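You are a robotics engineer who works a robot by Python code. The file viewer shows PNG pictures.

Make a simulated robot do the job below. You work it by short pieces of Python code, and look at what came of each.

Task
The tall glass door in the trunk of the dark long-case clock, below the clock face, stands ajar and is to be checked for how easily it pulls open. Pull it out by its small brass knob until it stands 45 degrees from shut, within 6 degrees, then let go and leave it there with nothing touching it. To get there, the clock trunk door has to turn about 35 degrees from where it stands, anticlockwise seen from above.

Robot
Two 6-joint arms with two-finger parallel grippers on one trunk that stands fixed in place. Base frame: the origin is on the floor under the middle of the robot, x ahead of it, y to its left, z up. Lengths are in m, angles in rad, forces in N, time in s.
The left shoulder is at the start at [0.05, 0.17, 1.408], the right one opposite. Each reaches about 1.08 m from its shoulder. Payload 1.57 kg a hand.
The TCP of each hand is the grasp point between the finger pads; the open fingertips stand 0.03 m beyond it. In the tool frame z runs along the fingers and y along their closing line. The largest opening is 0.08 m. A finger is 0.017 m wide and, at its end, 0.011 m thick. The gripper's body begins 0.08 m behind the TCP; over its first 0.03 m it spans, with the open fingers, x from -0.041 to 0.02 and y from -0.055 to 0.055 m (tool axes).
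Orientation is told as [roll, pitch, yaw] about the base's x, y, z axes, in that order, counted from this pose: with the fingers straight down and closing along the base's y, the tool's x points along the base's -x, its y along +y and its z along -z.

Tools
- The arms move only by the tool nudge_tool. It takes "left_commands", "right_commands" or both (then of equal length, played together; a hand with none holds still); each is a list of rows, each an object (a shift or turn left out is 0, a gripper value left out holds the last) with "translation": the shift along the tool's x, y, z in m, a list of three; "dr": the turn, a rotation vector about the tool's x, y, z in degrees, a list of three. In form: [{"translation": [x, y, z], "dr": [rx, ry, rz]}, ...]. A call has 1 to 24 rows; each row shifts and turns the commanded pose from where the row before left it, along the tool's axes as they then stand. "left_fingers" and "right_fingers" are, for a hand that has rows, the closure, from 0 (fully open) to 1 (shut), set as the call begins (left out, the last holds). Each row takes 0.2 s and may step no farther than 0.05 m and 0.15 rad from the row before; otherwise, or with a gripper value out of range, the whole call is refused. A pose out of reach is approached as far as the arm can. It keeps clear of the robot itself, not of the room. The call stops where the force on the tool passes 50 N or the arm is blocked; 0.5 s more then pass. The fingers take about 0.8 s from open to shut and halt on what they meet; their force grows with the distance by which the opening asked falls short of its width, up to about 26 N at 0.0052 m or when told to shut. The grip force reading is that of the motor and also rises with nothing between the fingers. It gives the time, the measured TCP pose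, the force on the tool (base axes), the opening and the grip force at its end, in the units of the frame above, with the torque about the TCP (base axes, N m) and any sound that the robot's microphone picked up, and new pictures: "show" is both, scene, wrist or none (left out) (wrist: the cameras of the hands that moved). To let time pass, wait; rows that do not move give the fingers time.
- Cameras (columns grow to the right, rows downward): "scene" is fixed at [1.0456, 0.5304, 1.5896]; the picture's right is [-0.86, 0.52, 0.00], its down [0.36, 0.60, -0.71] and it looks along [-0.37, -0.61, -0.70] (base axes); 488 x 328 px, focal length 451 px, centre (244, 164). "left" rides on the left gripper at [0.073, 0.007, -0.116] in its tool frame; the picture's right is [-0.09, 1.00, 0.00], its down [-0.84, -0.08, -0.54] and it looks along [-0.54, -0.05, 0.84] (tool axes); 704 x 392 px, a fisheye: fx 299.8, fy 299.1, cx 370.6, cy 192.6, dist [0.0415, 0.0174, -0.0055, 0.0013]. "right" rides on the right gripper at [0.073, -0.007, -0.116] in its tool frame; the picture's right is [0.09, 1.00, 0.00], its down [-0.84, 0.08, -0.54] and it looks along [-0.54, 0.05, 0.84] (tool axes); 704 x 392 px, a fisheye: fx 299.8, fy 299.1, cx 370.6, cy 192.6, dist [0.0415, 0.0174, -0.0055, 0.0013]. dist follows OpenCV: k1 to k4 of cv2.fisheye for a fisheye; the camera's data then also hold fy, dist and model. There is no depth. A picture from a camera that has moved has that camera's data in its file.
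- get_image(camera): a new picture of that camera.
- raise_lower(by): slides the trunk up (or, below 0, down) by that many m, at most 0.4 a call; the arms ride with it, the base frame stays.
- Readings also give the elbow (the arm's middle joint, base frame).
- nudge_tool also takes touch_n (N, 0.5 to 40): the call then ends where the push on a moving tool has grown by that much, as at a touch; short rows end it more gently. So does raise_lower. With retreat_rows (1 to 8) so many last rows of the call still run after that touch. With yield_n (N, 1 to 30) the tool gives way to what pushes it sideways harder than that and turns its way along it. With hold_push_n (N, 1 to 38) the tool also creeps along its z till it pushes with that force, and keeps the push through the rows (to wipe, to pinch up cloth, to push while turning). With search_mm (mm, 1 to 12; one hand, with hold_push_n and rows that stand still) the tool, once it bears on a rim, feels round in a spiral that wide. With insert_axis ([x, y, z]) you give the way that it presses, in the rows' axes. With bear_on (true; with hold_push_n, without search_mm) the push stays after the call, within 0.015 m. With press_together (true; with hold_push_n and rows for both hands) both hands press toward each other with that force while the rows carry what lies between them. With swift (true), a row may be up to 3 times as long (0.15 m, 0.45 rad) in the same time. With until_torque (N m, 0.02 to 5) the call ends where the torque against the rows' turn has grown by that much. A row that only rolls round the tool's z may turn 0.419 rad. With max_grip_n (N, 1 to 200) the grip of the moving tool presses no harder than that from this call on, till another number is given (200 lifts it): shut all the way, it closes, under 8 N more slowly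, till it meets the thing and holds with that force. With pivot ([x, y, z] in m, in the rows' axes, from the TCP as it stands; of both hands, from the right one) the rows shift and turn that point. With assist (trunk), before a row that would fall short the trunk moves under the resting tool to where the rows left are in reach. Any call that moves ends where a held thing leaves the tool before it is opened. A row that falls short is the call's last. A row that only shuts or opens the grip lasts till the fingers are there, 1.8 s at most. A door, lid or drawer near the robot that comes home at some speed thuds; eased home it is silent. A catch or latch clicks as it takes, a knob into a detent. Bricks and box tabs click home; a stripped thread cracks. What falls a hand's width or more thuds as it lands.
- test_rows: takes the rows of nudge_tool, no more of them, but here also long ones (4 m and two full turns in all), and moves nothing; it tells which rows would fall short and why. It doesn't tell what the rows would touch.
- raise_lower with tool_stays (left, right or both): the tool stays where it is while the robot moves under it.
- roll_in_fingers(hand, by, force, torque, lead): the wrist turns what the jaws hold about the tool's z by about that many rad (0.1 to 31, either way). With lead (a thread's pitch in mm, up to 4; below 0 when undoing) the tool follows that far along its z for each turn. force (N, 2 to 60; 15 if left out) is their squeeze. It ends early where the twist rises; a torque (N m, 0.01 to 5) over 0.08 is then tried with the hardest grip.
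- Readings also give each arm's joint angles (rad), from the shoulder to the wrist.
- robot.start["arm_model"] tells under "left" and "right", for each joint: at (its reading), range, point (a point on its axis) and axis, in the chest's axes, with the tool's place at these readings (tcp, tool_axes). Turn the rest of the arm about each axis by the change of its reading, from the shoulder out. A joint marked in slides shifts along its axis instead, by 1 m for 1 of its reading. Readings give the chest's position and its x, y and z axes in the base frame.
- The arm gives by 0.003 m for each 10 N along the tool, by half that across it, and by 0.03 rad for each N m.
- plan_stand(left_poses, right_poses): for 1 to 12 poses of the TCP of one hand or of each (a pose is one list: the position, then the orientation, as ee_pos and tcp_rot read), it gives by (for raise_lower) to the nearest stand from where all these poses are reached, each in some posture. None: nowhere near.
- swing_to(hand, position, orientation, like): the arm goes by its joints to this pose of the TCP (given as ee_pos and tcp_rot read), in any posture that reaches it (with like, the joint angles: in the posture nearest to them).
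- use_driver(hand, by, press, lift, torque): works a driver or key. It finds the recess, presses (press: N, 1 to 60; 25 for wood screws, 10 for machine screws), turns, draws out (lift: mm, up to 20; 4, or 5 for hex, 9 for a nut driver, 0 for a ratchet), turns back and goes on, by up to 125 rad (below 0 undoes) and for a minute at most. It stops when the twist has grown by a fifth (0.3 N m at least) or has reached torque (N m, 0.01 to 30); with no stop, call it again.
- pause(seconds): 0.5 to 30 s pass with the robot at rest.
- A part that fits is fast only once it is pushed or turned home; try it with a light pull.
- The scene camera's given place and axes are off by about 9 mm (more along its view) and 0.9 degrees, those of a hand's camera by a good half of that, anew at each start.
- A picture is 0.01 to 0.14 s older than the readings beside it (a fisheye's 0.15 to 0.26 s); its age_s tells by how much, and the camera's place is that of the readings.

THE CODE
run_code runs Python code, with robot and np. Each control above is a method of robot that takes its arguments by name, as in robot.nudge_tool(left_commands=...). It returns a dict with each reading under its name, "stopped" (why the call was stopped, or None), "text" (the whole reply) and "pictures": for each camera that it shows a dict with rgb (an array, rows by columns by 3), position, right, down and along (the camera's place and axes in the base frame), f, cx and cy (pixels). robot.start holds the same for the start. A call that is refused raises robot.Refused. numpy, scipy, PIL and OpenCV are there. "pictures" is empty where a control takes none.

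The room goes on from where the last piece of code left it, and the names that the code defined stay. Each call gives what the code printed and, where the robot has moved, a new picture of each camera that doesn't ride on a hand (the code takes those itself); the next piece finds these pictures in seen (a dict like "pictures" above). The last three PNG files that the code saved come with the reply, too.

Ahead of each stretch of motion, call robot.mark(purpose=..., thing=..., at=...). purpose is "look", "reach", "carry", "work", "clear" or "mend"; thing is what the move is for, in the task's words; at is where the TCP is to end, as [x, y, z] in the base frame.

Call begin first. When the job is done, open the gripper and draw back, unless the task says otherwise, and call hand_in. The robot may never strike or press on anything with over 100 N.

Request:
begin()

```text
The code runs in /workdir/runs/start0.
t: 0.0
left_ee_pos: [0.7944, 0.17, 1.1871]
left_tcp_rot: [0.001, 0.0, -0.001]
left_wrist_force: [-0.1, 0.7, 0.8]
left_wrist_torque: [0.0, -0.01, 0.0]
left_opening: 0.08
left_finger_force: 0.0
left_joint angles: [0.0, 0.0, 0.171, 0.171, 0.0, -1.571, 0.0]
left_elbow: [0.6939, 0.1661, 1.4079]
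right_ee_pos: [0.5469, -0.1623, 1.1863]
right_tcp_rot: [-0.001, 0.002, 0.001]
right_wrist_force: [-0.6, -0.3, -0.9]
right_wrist_torque: [-0.02, -0.01, 0.04]
right_opening: 0.0798
right_finger_force: 0.2
right_joint angles: [-0.016, 0.0, 0.058, 0.037, 0.0, -1.571, 0.016]
right_elbow: [0.4452, -0.1631, 1.4074]
trunk travel left (down, up): [-0.913, 0.057]
chest position: [0.0025, 0.0002, 1.4078]
chest axes: [[1.0, 0.0, -0.0014], [0.0, 1.0, 0.0], [0.0014, 0.0, 1.0]]
at 0 s; pictures: scene
```

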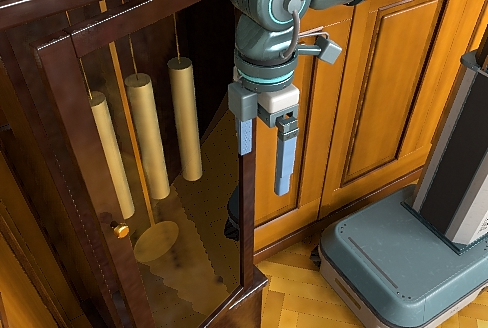

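```python
from PIL import Image
import json
print(robot.start.keys())
print(robot.start['arm_model'])
P={}
for c in ['scene','left','right']:
    r=robot.get_image(camera=c)
    p=r['pictures'][c]; P[c]=p
    print(c,{k:v for k,v in p.items() if k!='rgb'})
    im=Image.fromarray(p['rgb']); s=3 if c=='scene' else 2
    im.resize((im.width*s,im.height*s),Image.LANCZOS).save(f'{c}0.png')
```

```text
dict_keys(['stopped', 'text', 't', 'left_ee_pos', 'left_tcp_rot', 'left_wrist_force', 'left_wrist_torque', 'left_opening', 'left_finger_force', 'left_joint angles', 'left_elbow', 'right_ee_pos', 'right_tcp_rot', 'right_wrist_force', 'right_wrist_torque', 'right_opening', 'right_finger_force', 'right_joint angles', 'right_elbow', 'trunk travel left (down, up)', 'chest position', 'chest axes', 'pictures', 'arm_model'])
{'left': {'at': [-0.00017, 0.0, 0.17087, 0.17087, -0.00052, -1.5701, 0.0007], 'range': [[-1.8675, 1.8675], [0.0, 0.0], [0.0, 0.24435], [0.0, 0.24435], [-2.86234, 2.86234], [-2.00713, 2.00713], [-3.00197, 3.00197]], 'point': [[0.0481, 0.17, -0.1092], [0.048, 0.17, 0.0008], [0.4989, 0.1699, 0.0014], [0.6899, 0.1699, 0.0017], [0.6899, 0.1699, 0.0017], [0.7899, 0.1699, 0.0019], [0.79, 0.1699, -0.0631]], 'axis': [[-0.0014, 0.0, 1.0], [0.0, 0.0, 0.0], [1.0, -0.0001, 0.0014], [1.0, -0.0001, 0.0014], [-1.0, 0.0001, -0.0014], [-0.0001, -1.0, -0.0005], [-0.0022, -0.0005, 1.0]], 'slides': [False, False, True, True, False, False, False], 'tcp': [0.7904, 0.17, -0.2181], 'tool_axes': [[-1.0, -0.0006, -0.0022], [-0.0006, 1.0, 0.0005], [0.0022, 0.0005, -1.0]]}, 'right': {'at': [-0.01588, 0.00017, 0.05707, 0.03665, -0.00017, -1.57045, 0.01588], 'range': [[-1.8675, 1.8675], [0.0, 0.0], [0.0, 0.24435], [0.0, 0.24435], [-2.86234, 2.86234], [-2.00713, 2.00713], [-3.00197, 3.00197]], 'point':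 [[0.0481, -0.17, -0.1092], [0.048, -0.17, 0.0008], [0.3849, -0.1646, 0.0013], [0.4416, -0.1637, 0.0014], [0.4416, -0.1637, 0.0014], [0.5416, -0.1621, 0.0015], [0.5417, -0.1622, -0.0635]], 'axis': [[0.0014, 0.0, -1.0], [0.0, 0.0, 0.0], [0.9999, 0.0159, 0.0014], [0.9999, 0.0159, 0.0014], [0.9999, 0.0159, 0.0014], [0.0159, -0.9999, 0.0001], [0.0018, -0.0001, -1.0]], 'slides': [False, False, True, True, False, False, False], 'tcp': [0.542, -0.1622, -0.2185], 'tool_axes': [[-1.0, 0.0, -0.0018], [0.0, 1.0, -0.0001], [0.0018, -0.0001, -1.0]]}}
scene {'position': array([1.0456, 0.5304, 1.5896]), 'right': array([-0.856,  0.517,  0.   ]), 'down': array([ 0.3633,  0.6015, -0.7114]), 'along': array([-0.3678, -0.609 , -0.7028]), 'f': 450.6, 'cx': 244.0, 'cy': 164.0, 'age_s': 0.109}
left {'position': array([0.7205, 0.1767, 1.3039]), 'right': array([0.0919, 0.9958, 0.    ]), 'down': array([ 0.8369, -0.0773,  0.5418]), 'along': array([ 0.5394, -0.0498, -0.8406]), 'f': 299.8, 'cx': 370.6, 'cy': 192.6, 'fy': 299.1, 'dist': array([ 0.0415,  0.0174, -0.0055,  0.0013]), 'model': 'fisheye', 'age_s': 0.213}
right {'position': array([ 0.4735, -0.1682,  1.3049]), 'right': array([-9.250e-02,  9.957e-01,  5.000e-04]), 'down': array([0.8381, 0.0776, 0.54  ]), 'along': array([ 0.5376,  0.0504, -0.8416]), 'f': 299.8, 'cx': 370.6, 'cy': 192.6, 'fy': 299.1, 'dist': array([ 0.0415,  0.0174, -0.0055,  0.0013]), 'model': 'fisheye', 'age_s': 0.194}
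at 0 s; pictures: scene0.png, left0.png, right0.png
```

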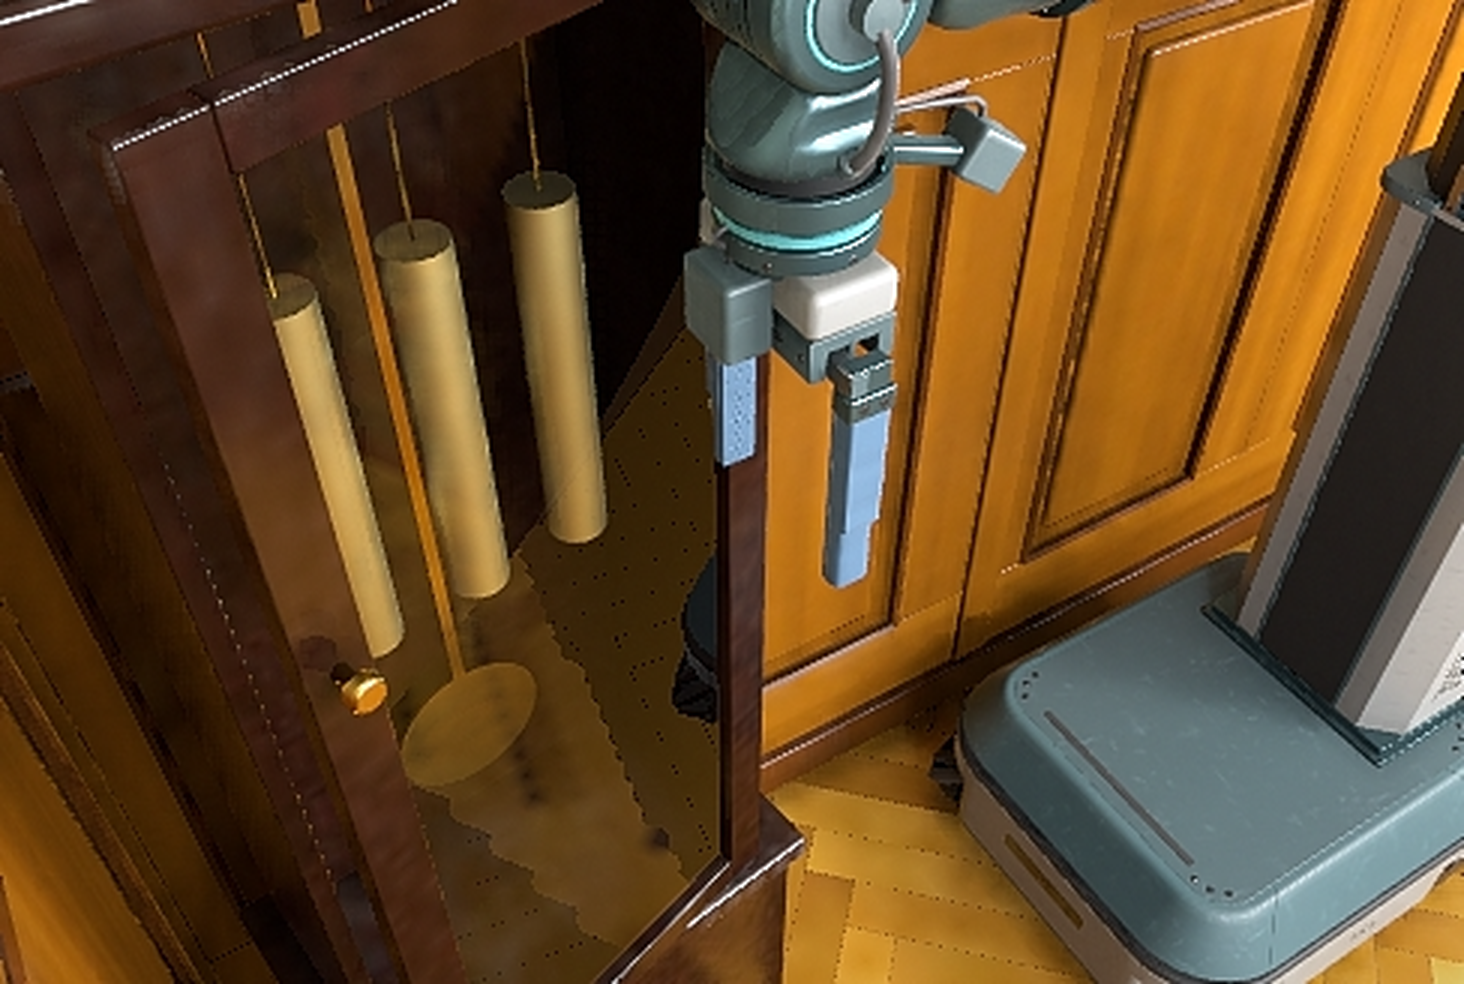

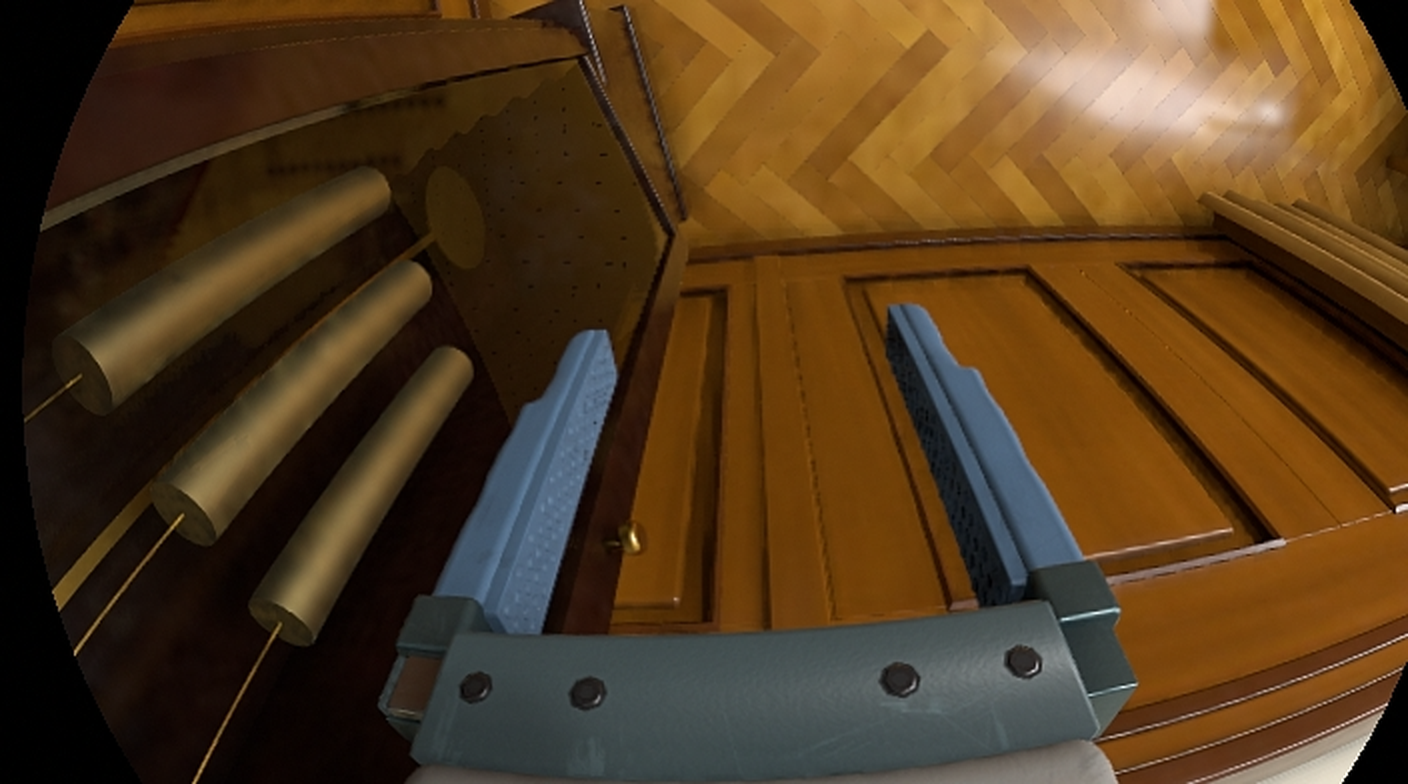

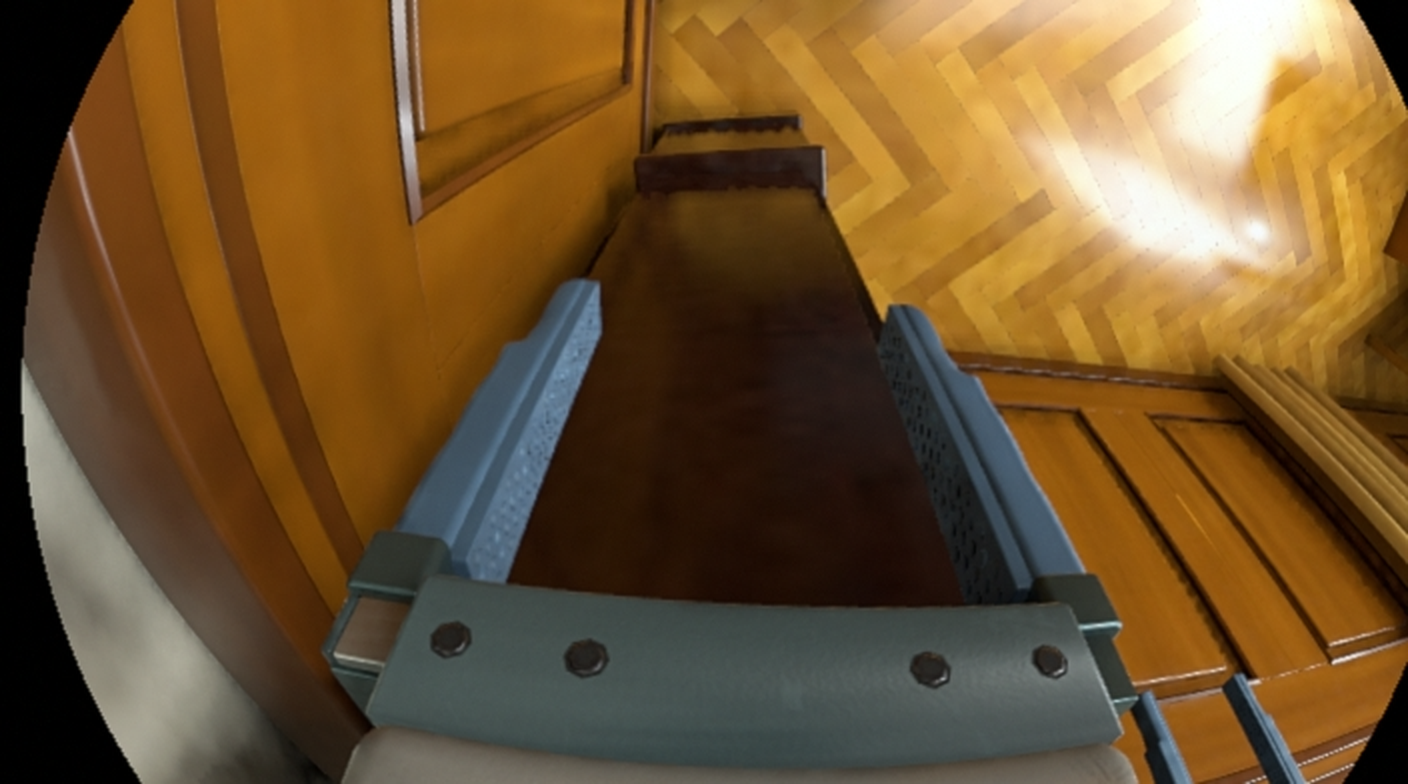

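```python
import cv2
from scipy.spatial.transform import Rotation as Rot
def ray(p,u,v):
    if p.get('model')=='fisheye':
        K=np.array([[p['f'],0,p['cx']],[0,p['fy'],p['cy']],[0,0,1.]])
        xd=(u-p['cx'])/p['f']; yd=(v-p['cy'])/p['fy']; td=np.hypot(xd,yd); k=p['dist']; t=td
        for _ in range(30):
            t=t-(t*(1+k[0]*t**2+k[1]*t**4+k[2]*t**6+k[3]*t**8)-td)/(1+3*k[0]*t**2+5*k[1]*t**4+7*k[2]*t**6+9*k[3]*t**8)
        d=np.array([np.sin(t)*xd/td,np.sin(t)*yd/td,np.cos(t)])
    else:
        d=np.array([(u-p['cx'])/p['f'],(v-p['cy'])/p['f'],1.])
    w=d[0]*np.array(p['right'])+d[1]*np.array(p['down'])+d[2]*np.array(p['along'])
    return np.array(p['position']),w/np.linalg.norm(w)
def proj(p,X):
    d=np.array(X)-p['position']; x,y,z=d@p['right'],d@p['down'],d@p['along']
    if p.get('model')=='fisheye':
        r=np.hypot(x,y); t=np.arctan2(r,z); k=p['dist']
        td=t*(1+k[0]*t**2+k[1]*t**4+k[2]*t**6+k[3]*t**8)
        return np.array([p['cx']+p['f']*td*x/r,p['cy']+p['fy']*td*y/r])
    return np.array([p['cx']+p['f']*x/z,p['cy']+p['f']*y/z])
def tri(rays):
    A=np.zeros((3,3));b=np.zeros(3)
    for o,d in rays:
        M=np.eye(3)-np.outer(d,d);A+=M;b+=M@o
    X=np.linalg.solve(A,b)
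    return X,[float(np.linalg.norm(np.cross(X-o,d))) for o,d in rays]
def atz(p,u,v,z):
    o,d=ray(p,u,v); return o+d*(z-o[2])/d[2]
def crop(p,box,s,name,gam=1.0):
    a=(255*(p['rgb']/255.)**gam).astype(np.uint8)
    im=Image.fromarray(a).crop(box); im=im.resize((im.width*s,im.height*s),Image.BICUBIC); im.save(name); return im
np.set_printoptions(precision=4,suppress=True)
print(tri([ray(P['scene'],365/3-.5,692/3-.5),ray(P['left'],631/2-.5,538/2-.5)]))
print('glass lower hinge corner',tri([ray(P['scene'],728/3-.5,862/3-.5),ray(P['left'],584/2-.5,57/2-.5)]))
print('plinth corner',tri([ray(P['scene'],803/3-.5,838/3-.5),ray(P['right'],823/2-.5,148/2-.5)]))
crop(P['scene'],(90,200,160,260),14,'a.png',0.7)
crop(P['left'],(230,0,400,150),7,'b.png',0.6)
crop(P['left'],(280,235,350,300),14,'c.png',0.6)
```

```text
(array([0.9915, 0.0828, 1.0464]), [0.0019638283599263642, 0.0019638283599262845])
glass lower hinge corner (array([ 0.7155, -0.032 ,  0.4673]), [0.0032515671747128847, 0.003251567174712656])
plinth corner (array([ 0.6195, -0.0375,  0.4157]), [0.0029474959376668782, 0.002947495937666831])
at 0 s; pictures: a.png, b.png, c.png
```

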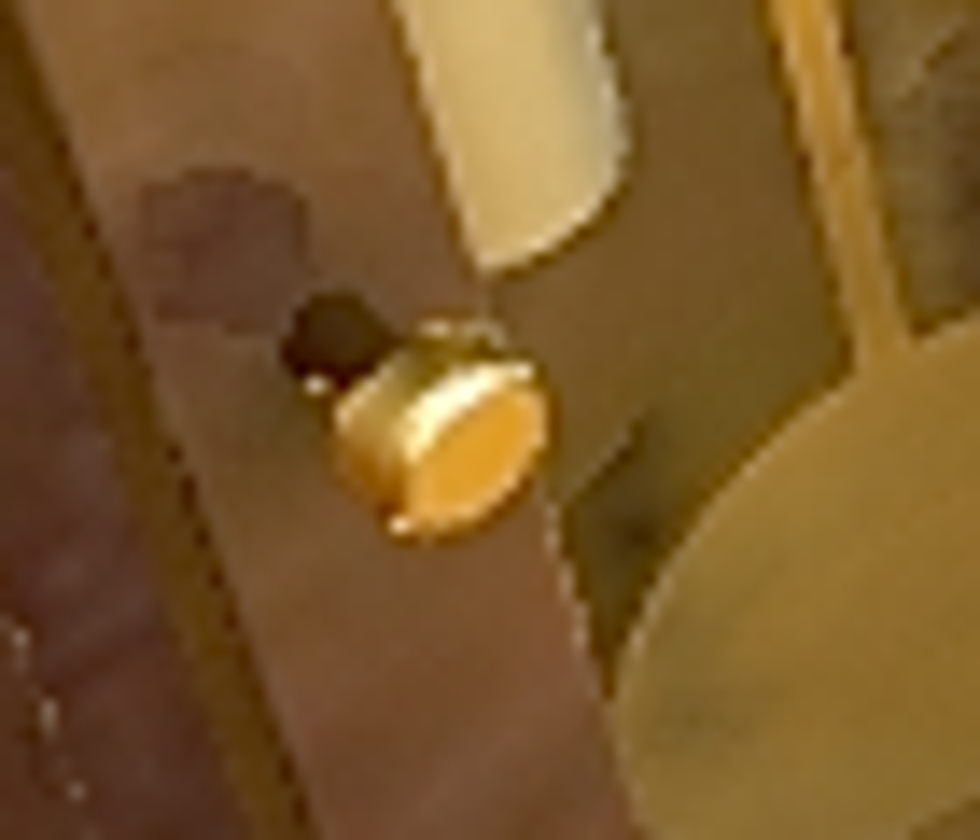

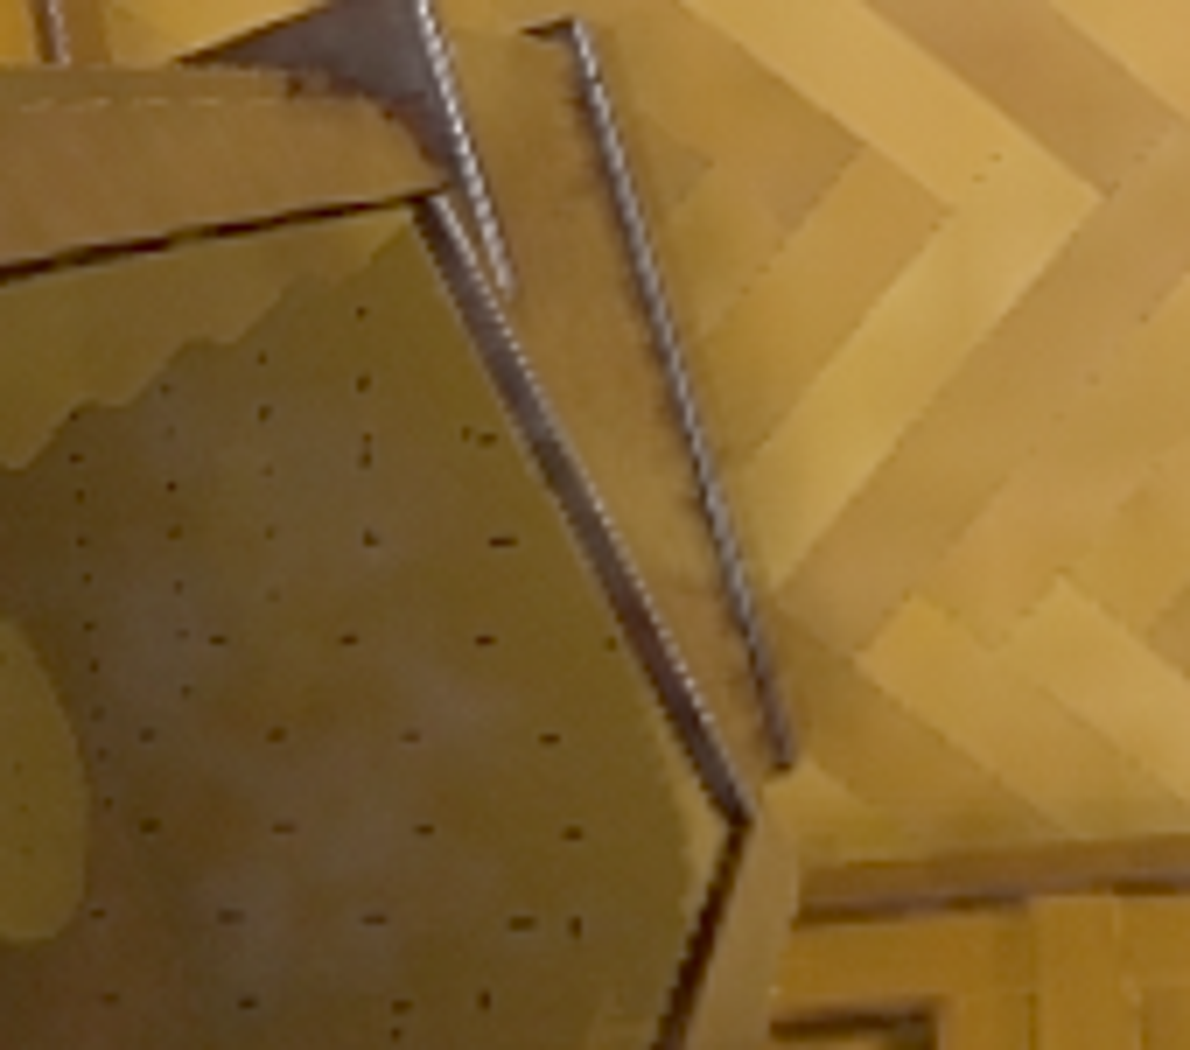

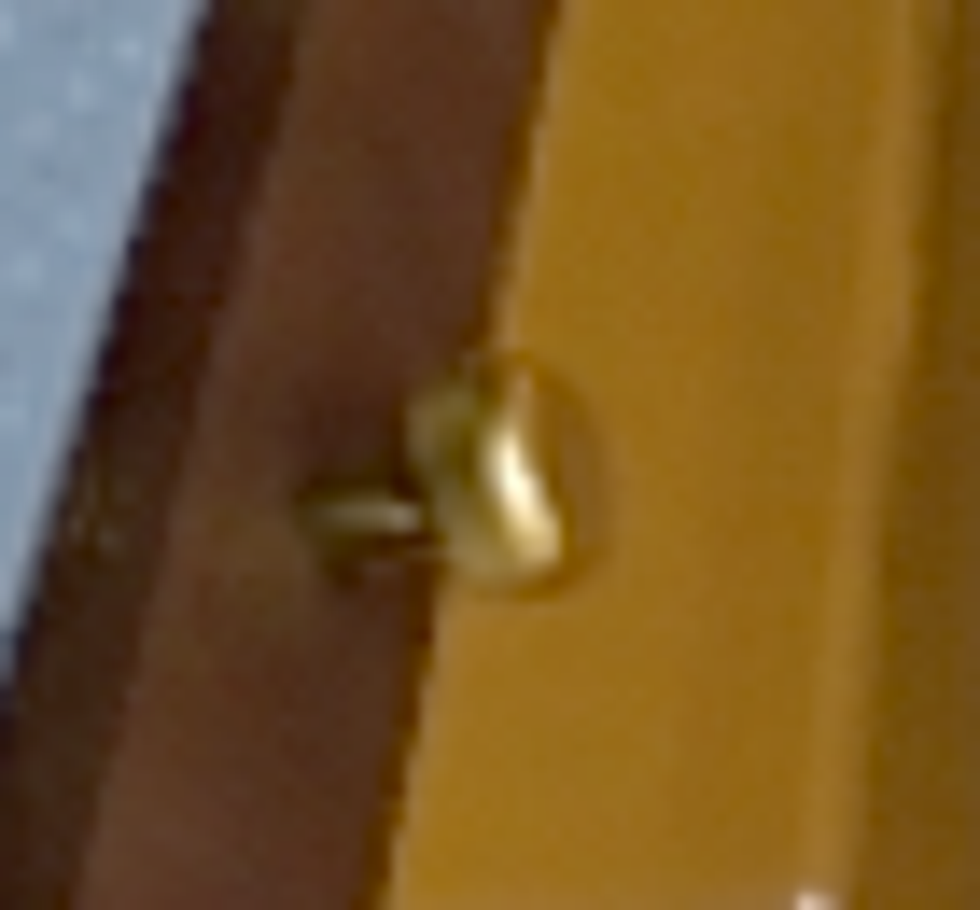

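```python
def hdir(p,a,b):
    n=np.cross(ray(p,*a)[1],ray(p,*b)[1]); d=np.cross(n,[0,0,1]); d/=np.linalg.norm(d)
    if d[0]<0:d=-d
    return np.degrees(np.arctan2(d[1],d[0]))
L=P['left'];S=P['scene'];Rr=P['right']
f=lambda x,y:(230+x/7-.5,y/7-.5)
print('foot front',hdir(L,f(578,25),f(790,760)))
print('plinth front',hdir(L,f(422,3),f(508,285)))
print('door bottom rail',hdir(L,f(438,200),f(752,812)))
g=lambda x,y:(x/3-.5,y/3-.5)
print('door top',hdir(S,g(115,148),g(455,2)))
print('door rail',hdir(S,g(238,172),g(590,8)))
h=lambda x,y:(x/2-.5,y/2-.5)
print('plinth side',hdir(Rr,h(638,157),h(823,148)))
print('wall',hdir(L,h(700,255),h(1200,232)))
for z in (0.44,0.467,0.49):
    print(z,atz(L,*f(438,198),z),atz(L,*f(752,815),z))
crop(S,(0,0,244,120),6,'a.png',0.6)
crop(S,(170,220,290,328),10,'b.png',0.6)
crop(L,(0,0,352,200),4,'c.png',0.6)
```

```text
foot front 8.125546480111344
plinth front 8.26250740274734
door bottom rail 18.274967478412403
door top 17.271729753070748
door rail 17.374448114569358
plinth side -82.08109400855429
wall -89.72870390030499
0.44 [ 0.7171 -0.0398  0.44  ] [0.9924 0.0501 0.44  ]
0.467 [ 0.7172 -0.033   0.467 ] [0.9839 0.0541 0.467 ]
0.49 [ 0.7173 -0.0272  0.49  ] [0.9767 0.0575 0.49  ]
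at 0 s; pictures: a.png, b.png, c.png
```

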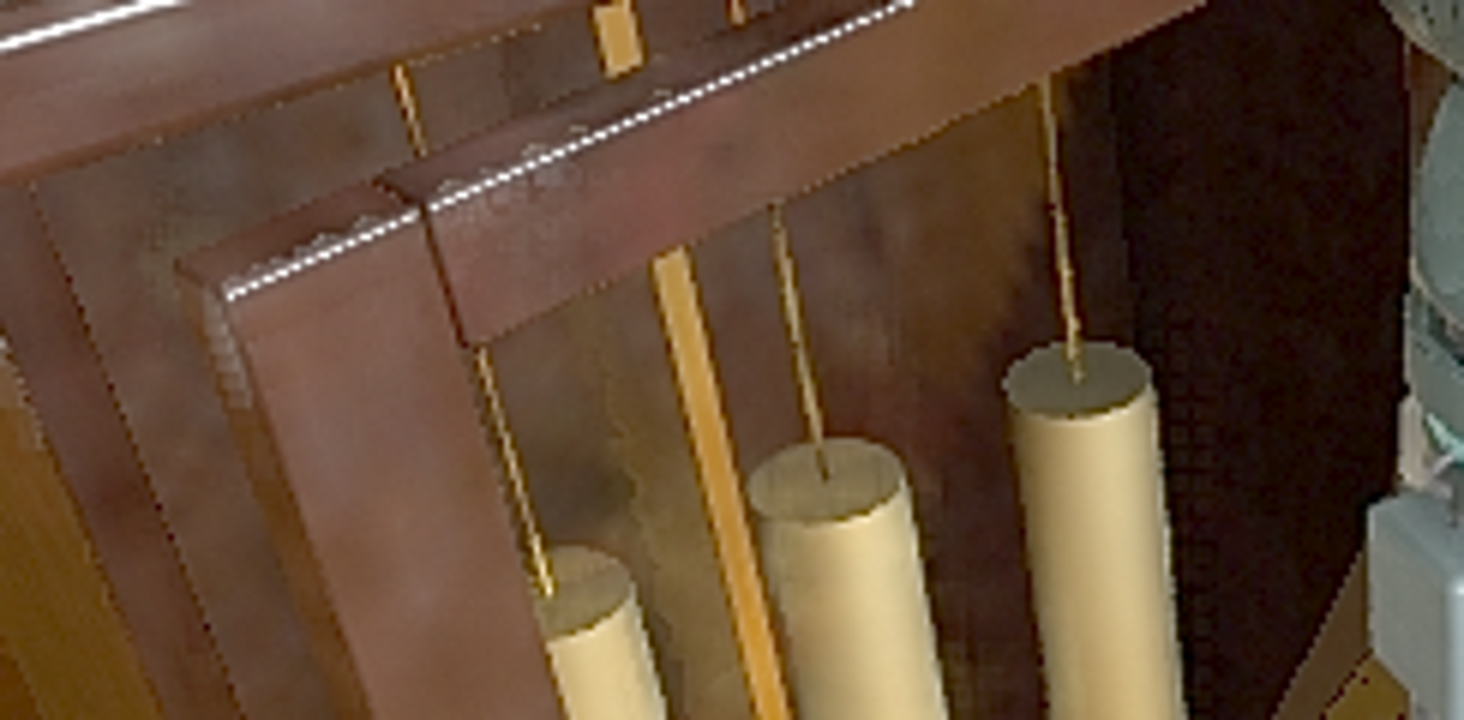

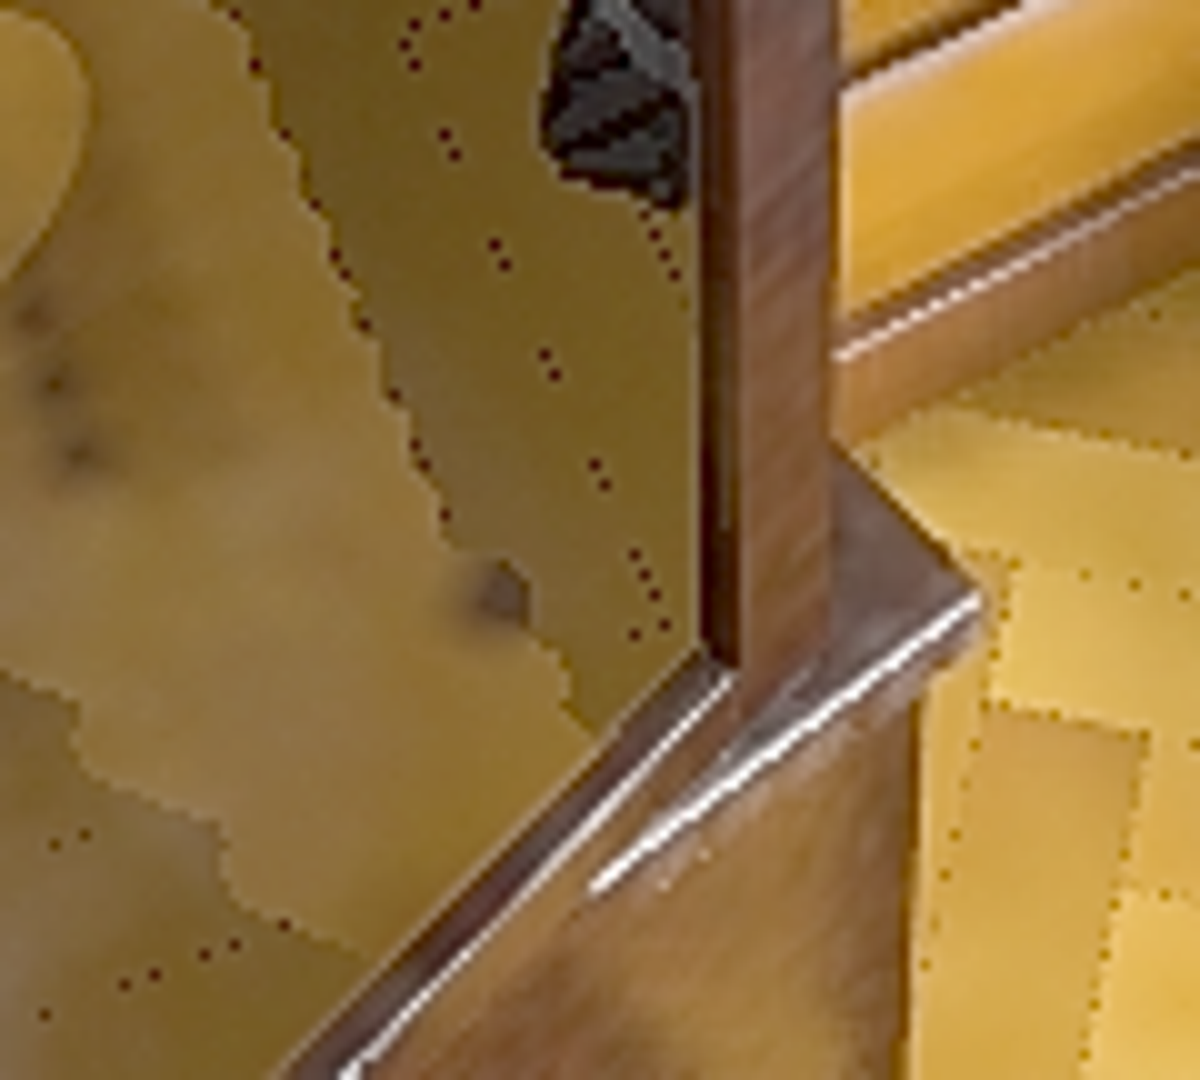

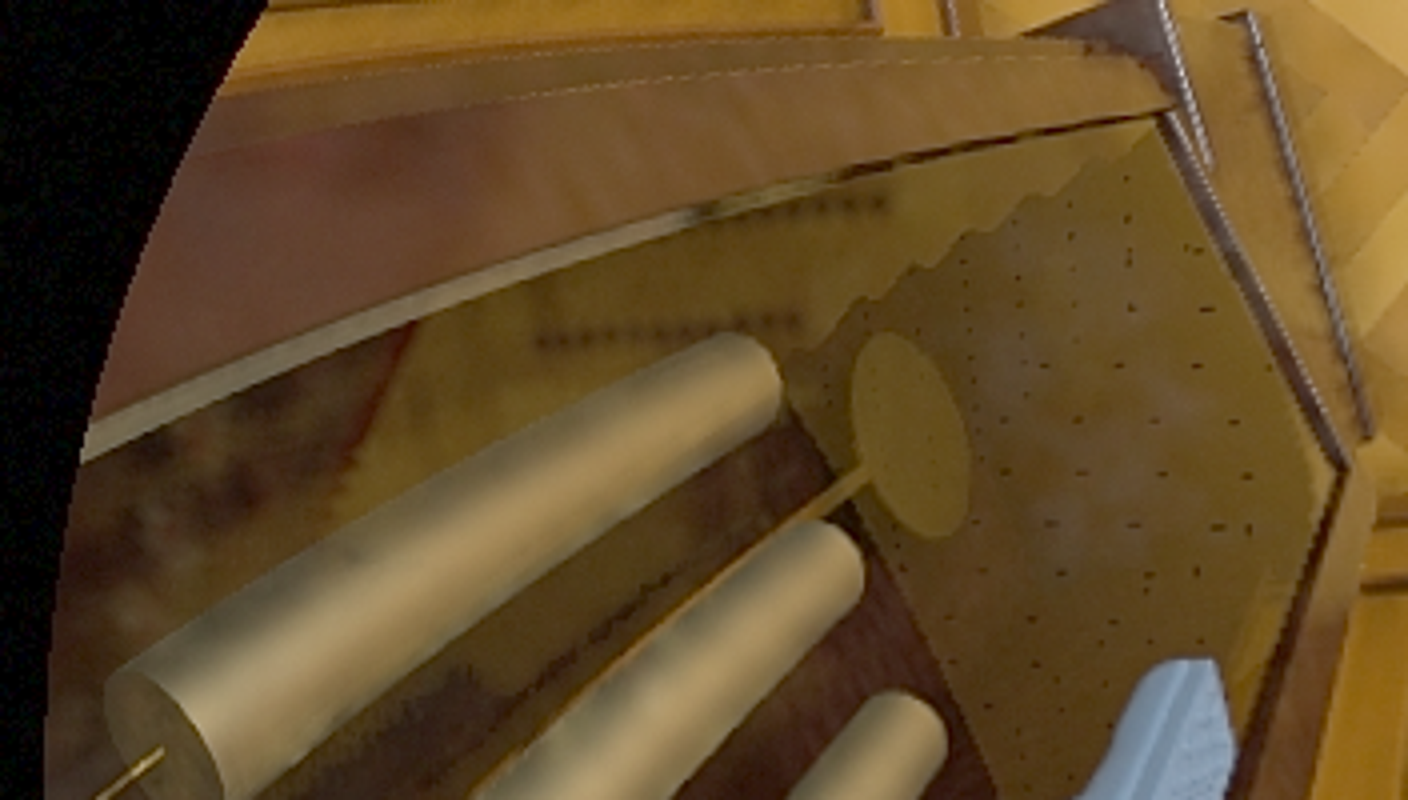

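```python
R0=np.diag([-1.,1,-1])
def Rof(rpy): return Rot.from_euler('xyz',rpy).as_matrix()@R0
def rpyof(R): return Rot.from_matrix(R@R0.T).as_euler('xyz')
def Rgrasp(deg):
    a=np.radians(deg); z=np.array([np.sin(a),-np.cos(a),0]); y=np.array([0,0,-1.]); return np.column_stack([np.cross(y,z),y,z])
def nrm(deg): a=np.radians(deg); return np.array([-np.sin(a),np.cos(a),0])
def rows_from(poses,p,R):
    out=[]
    for q,Q in poses:
        out.append({'translation':(R.T@(q-p)).tolist(),'dr':np.degrees(Rot.from_matrix(R.T@Q).as_rotvec()).tolist()}); p,R=q,Q
    return out
def line(p,R,q,Q,n):
    rv=Rot.from_matrix(R.T@Q).as_rotvec()
    return [(p+(q-p)*t,R@Rot.from_rotvec(rv*t).as_matrix()) for t in np.arange(1,n+1)/n]
K=np.array([0.9915,0.0828,1.0464]); H=np.array([0.678,-0.055,K[2]])
Rz=lambda d:Rot.from_euler('z',d,degrees=True).as_matrix()
pre=K+0.09*nrm(18.2); gr=K+0.015*nrm(18.2); en=H+Rz(35)@(gr-H)
poses=[list(pre)+list(rpyof(Rgrasp(18.2))),list(gr)+list(rpyof(Rgrasp(18.2))),list(en)+list(rpyof(Rgrasp(53.2)))]
print(np.array(poses))
print(robot.plan_stand(left_poses=[[float(x) for x in q] for q in poses]))
p=np.array(robot.start['left_ee_pos']);R=Rof(robot.start['left_tcp_rot'])
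print(robot.test_rows(left_commands=rows_from(line(p,R,pre,Rgrasp(18.2),14),p,R))['text'])
print('plinth back',atz(Rr,*h(638,157),0.416),'skirting',atz(Rr,*h(655,20),0.0),atz(Rr,*h(652,120),0.0))
```

```text
[[ 0.9634  0.1683  1.0464 -1.5708  0.      0.3176]
 [ 0.9868  0.097   1.0464 -1.5708  0.      0.3176]
 [ 0.8438  0.2467  1.0464 -1.5708  0.      0.9285]]
{'stopped': None, 'text': 'by: None', 'by': None, 'pictures': {}}
left hand would fall short: row 1, 2, 3, 4, 5, 6, 7, 8, 9, 10, 11, 12, 13, 14 (row 1: the arm can't take that pose from this posture; short by 0.014 m and 0.105 rad; no clear posture reaches the last pose from here; with assist the robot looks for a place from which the rows are in reach)
plinth back [ 0.6547 -0.3052  0.416 ] skirting [ 0.4446 -0.3474  0.    ] [ 0.6564 -0.3423  0.    ]
at 0 s; pictures: scene
```

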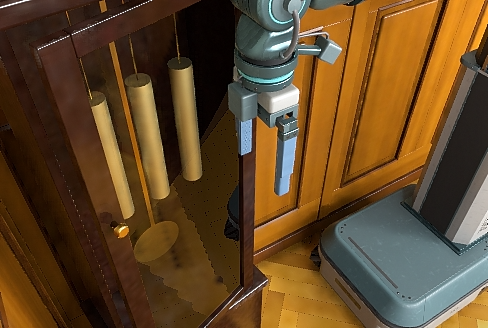

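```python
AM=robot.start['arm_model']['left']
def fk(q,st):
    T=np.array(AM['tcp']);A=np.array(AM['tool_axes']).T
    for i in reversed(range(7)):
        ax=np.array(AM['axis'][i]);d=q[i]-AM['at'][i]
        if not ax.any():continue
        if AM['slides'][i]:T=T+ax*d
        else:
            M=Rot.from_rotvec(ax*d).as_matrix();o=np.array(AM['point'][i]);T=o+M@(T-o);A=M@A
    C=np.array(st['chest axes']).T
    return np.array(st['chest position'])+C@T,C@A
print(fk(robot.start['left_joint angles'],robot.start))
for q in poses: print(robot.plan_stand(left_poses=[[float(x) for x in q]])['text'])
def wpath(p,R,q,Q,n,Lw=0.2205):
    w0=p-Lw*R[:,2];w1=q-Lw*Q[:,2]
    return [(w+Lw*M[:,2],M) for w,M in line(w0,R,w1,Q,n)]
for dz in (0,-0.02,-0.05):
    up=np.array([0,0,1.408-K[2]+dz])
    path=wpath(p,R,pre+up,Rgrasp(18.2),13)+line(pre+up,Rgrasp(18.2),gr+up,Rgrasp(18.2),3)+[(H+Rz(a)@(gr-H)+up,Rgrasp(18.2+a)) for a in range(5,36,5)]
    print(dz,robot.test_rows(left_commands=rows_from(path,p,R))['text'])
from scipy.optimize import least_squares
def ik(q,Q,st,x0=(0.1,0.2,1.5,-1.4,0,-0.3)):
    def e(x):
        T,A=fk([x[0],0,x[1],x[1],x[2],x[3],x[4]],st); return np.r_[T+[0,0,x[5]]-q,Rot.from_matrix(A.T@Q).as_rotvec()]
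    s=least_squares(e,x0);return s.x,s.cost
for q,a in ((pre,18.2),(gr,18.2),(en,53.2)): print(ik(q,Rgrasp(a),robot.start))
```

```text
(array([0.7927, 0.1702, 1.1886]), array([[-1.    , -0.0001, -0.0001],
       [-0.0001,  1.    , -0.    ],
       [ 0.0001, -0.    , -1.    ]]))
by: None
by: None
by: None
0 left hand would fall short: row 16 (row 16: joint 2, 3 at its end (1 is at the shoulder); short by 0.009 m and 0.0 rad; another posture of the arm reaches the last pose; with assist the robot looks for a place from which the rows are in reach)
-0.02 left hand would fall short: row 2, 6, 16, 18, 20, 22 (row 2: the arm can't take that pose from this posture; short by 0.008 m and 0.07 rad; no clear posture reaches the last pose from here; with assist the robot looks for a place from which the rows are in reach)
-0.05 left hand would fall short: row 1, 2, 3, 5, 11, 14, 15, 16, 17, 18, 19, 20, 21, 22, 23 (row 1: the arm can't take that pose from this posture; short by 0.008 m and 0.07 rad; the last pose is in reach with the trunk moved by -0.05 m; with assist the robot looks for a place from which the rows are in reach)
(array([ 0.2405,  0.2345,  1.5708, -1.4938,  0.    , -0.3621]), np.float64(2.0409522059957583e-31))
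(array([ 0.1552,  0.239 ,  1.5708, -1.4085,  0.    , -0.3621]), np.float64(1.622471552433615e-20))
(array([ 0.3253,  0.1256,  1.5708, -0.9678, -0.    , -0.3621]), np.float64(1.937263594891084e-29))
at 0 s; pictures: scene
```

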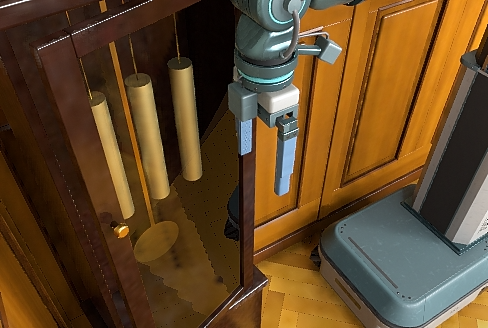

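```python
G=26.0; RG=Rgrasp(G); Lw=0.2207
pre=K-0.09*RG[:,2]; gr=K-0.013*RG[:,2]
p=np.array(robot.start['left_ee_pos']);R=Rof(robot.start['left_tcp_rot'])
zw=p[2]+Lw
rv=Rot.from_matrix(R.T@RG).as_rotvec(); path=[]
for t in np.arange(1,19)/18:
    s=t*t*(3-2*t); M=R@Rot.from_rotvec(rv*s).as_matrix(); q=p+(pre-p)*s; q[2]=zw+Lw*M[2,2]; path.append((q,M))
up=np.array([0,0,zw-K[2]])
ext=[(gr+up,RG)]+[(H+Rz(a)@(gr-H)+up,Rgrasp(G+a)) for a in (5,15,25,35)]
t=robot.test_rows(left_commands=rows_from(path+ext,p,R)); print(t['text'])
if 'short' not in t['text']:
    robot.mark(purpose='reach',thing='small brass knob of the clock trunk door',at=[float(x) for x in pre])
    st=robot.nudge_tool(left_commands=rows_from(path,p,R),left_fingers=0.45); print(st['text'])
    L1=robot.get_image(camera='left')['pictures']['left']; crop(L1,(0,0,704,392),2,'a.png',0.7); print(proj(L1,K))
```

```text
every row is in reach
t: 4.2
left_ee_pos: [0.9502, 0.1637, 1.4066]
left_tcp_rot: [-1.571, -0.002, 0.456]
left_wrist_force: [0.7, -0.5, 1.0]
left_wrist_torque: [0.0, 0.0, 0.0]
left_opening: 0.044
left_finger_force: 0.0
left_joint angles: [0.234, 0.0, 0.213, 0.213, 1.573, -1.349, -0.005]
left_elbow: [0.7563, 0.3379, 1.4082]
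right_ee_pos: [0.5467, -0.1624, 1.1863]
right_tcp_rot: [-0.001, 0.002, 0.001]
right_wrist_force: [-0.4, 0.2, -0.2]
right_wrist_torque: [0.05, 0.01, -0.03]
right_opening: 0.0798
right_finger_force: 0.0
right_joint angles: [-0.016, 0.0, 0.058, 0.037, 0.0, -1.571, 0.016]
right_elbow: [0.4409, -0.1642, 1.4069]
left joints allow a turn about the tool's z of: [2.967, -2.967]
trunk travel left (down, up): [-0.913, 0.057]
chest position: [0.0027, 0.0006, 1.4078]
chest axes: [[1.0, 0.0, -0.0016], [0.0, 1.0, -0.0003], [0.0016, 0.0003, 1.0]]
[709.1209 120.557 ]
at 4 s; pictures: scene, a.png
```

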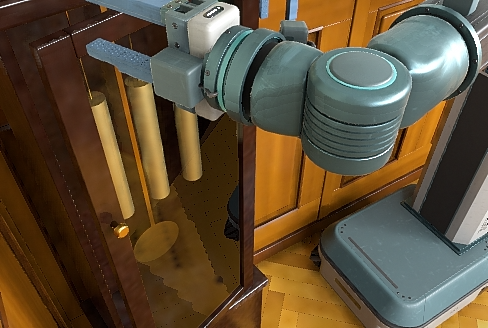

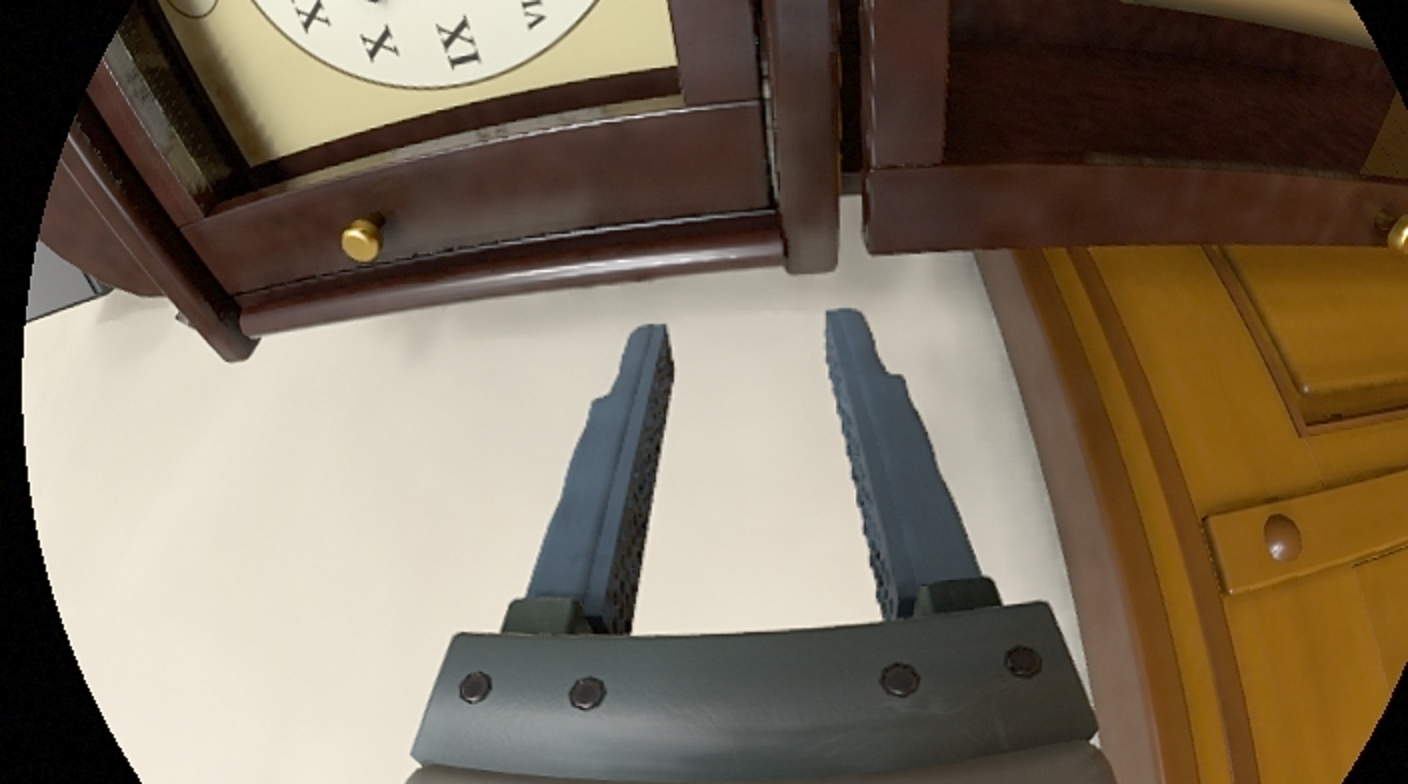

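```python
st1=st
robot.mark(purpose='reach',thing='small brass knob of the clock trunk door',at=[float(x) for x in pre])
st=robot.raise_lower(by=-0.28); print(st['text']); st2=st
L2=robot.get_image(camera='left')['pictures']['left']; crop(L2,(0,0,704,392),2,'a.png',0.7); u=proj(L2,K); print(u)
b2=(int(u[0])-45,int(u[1])-45,int(u[0])+45,int(u[1])+45); print(b2); crop(L2,b2,10,'b.png',0.7)
crop(L1,(290,140,470,230),8,'c.png',0.7)
```

```text
t: 7.8
left_ee_pos: [0.9508, 0.165, 1.1253]
left_tcp_rot: [-1.571, -0.002, 0.456]
left_wrist_force: [-0.1, 0.5, -0.1]
left_wrist_torque: [-0.01, -0.02, -0.03]
left_opening: 0.044
left_finger_force: 0.1
left_joint angles: [0.234, 0.0, 0.213, 0.213, 1.573, -1.349, -0.005]
left_elbow: [0.7544, 0.3377, 1.129]
right_ee_pos: [0.5437, -0.1618, 0.9064]
right_tcp_rot: [-0.001, 0.002, 0.001]
right_wrist_force: [-0.7, -0.8, 0.2]
right_wrist_torque: [0.01, 0.02, -0.02]
right_opening: 0.0798
right_finger_force: 0.0
right_joint angles: [-0.016, 0.0, 0.058, 0.037, 0.0, -1.571, 0.016]
right_elbow: [0.4436, -0.1639, 1.1275]
trunk travel left (down, up): [-0.633, 0.337]
chest position: [0.0018, 0.0008, 1.1277]
chest axes: [[1.0, 0.0, -0.0016], [0.0, 1.0, -0.0003], [0.0016, 0.0003, 1.0]]
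[479.1542 116.4697]
(434, 71, 524, 161)
at 8 s; pictures: scene, a.png, b.png, c.png
```

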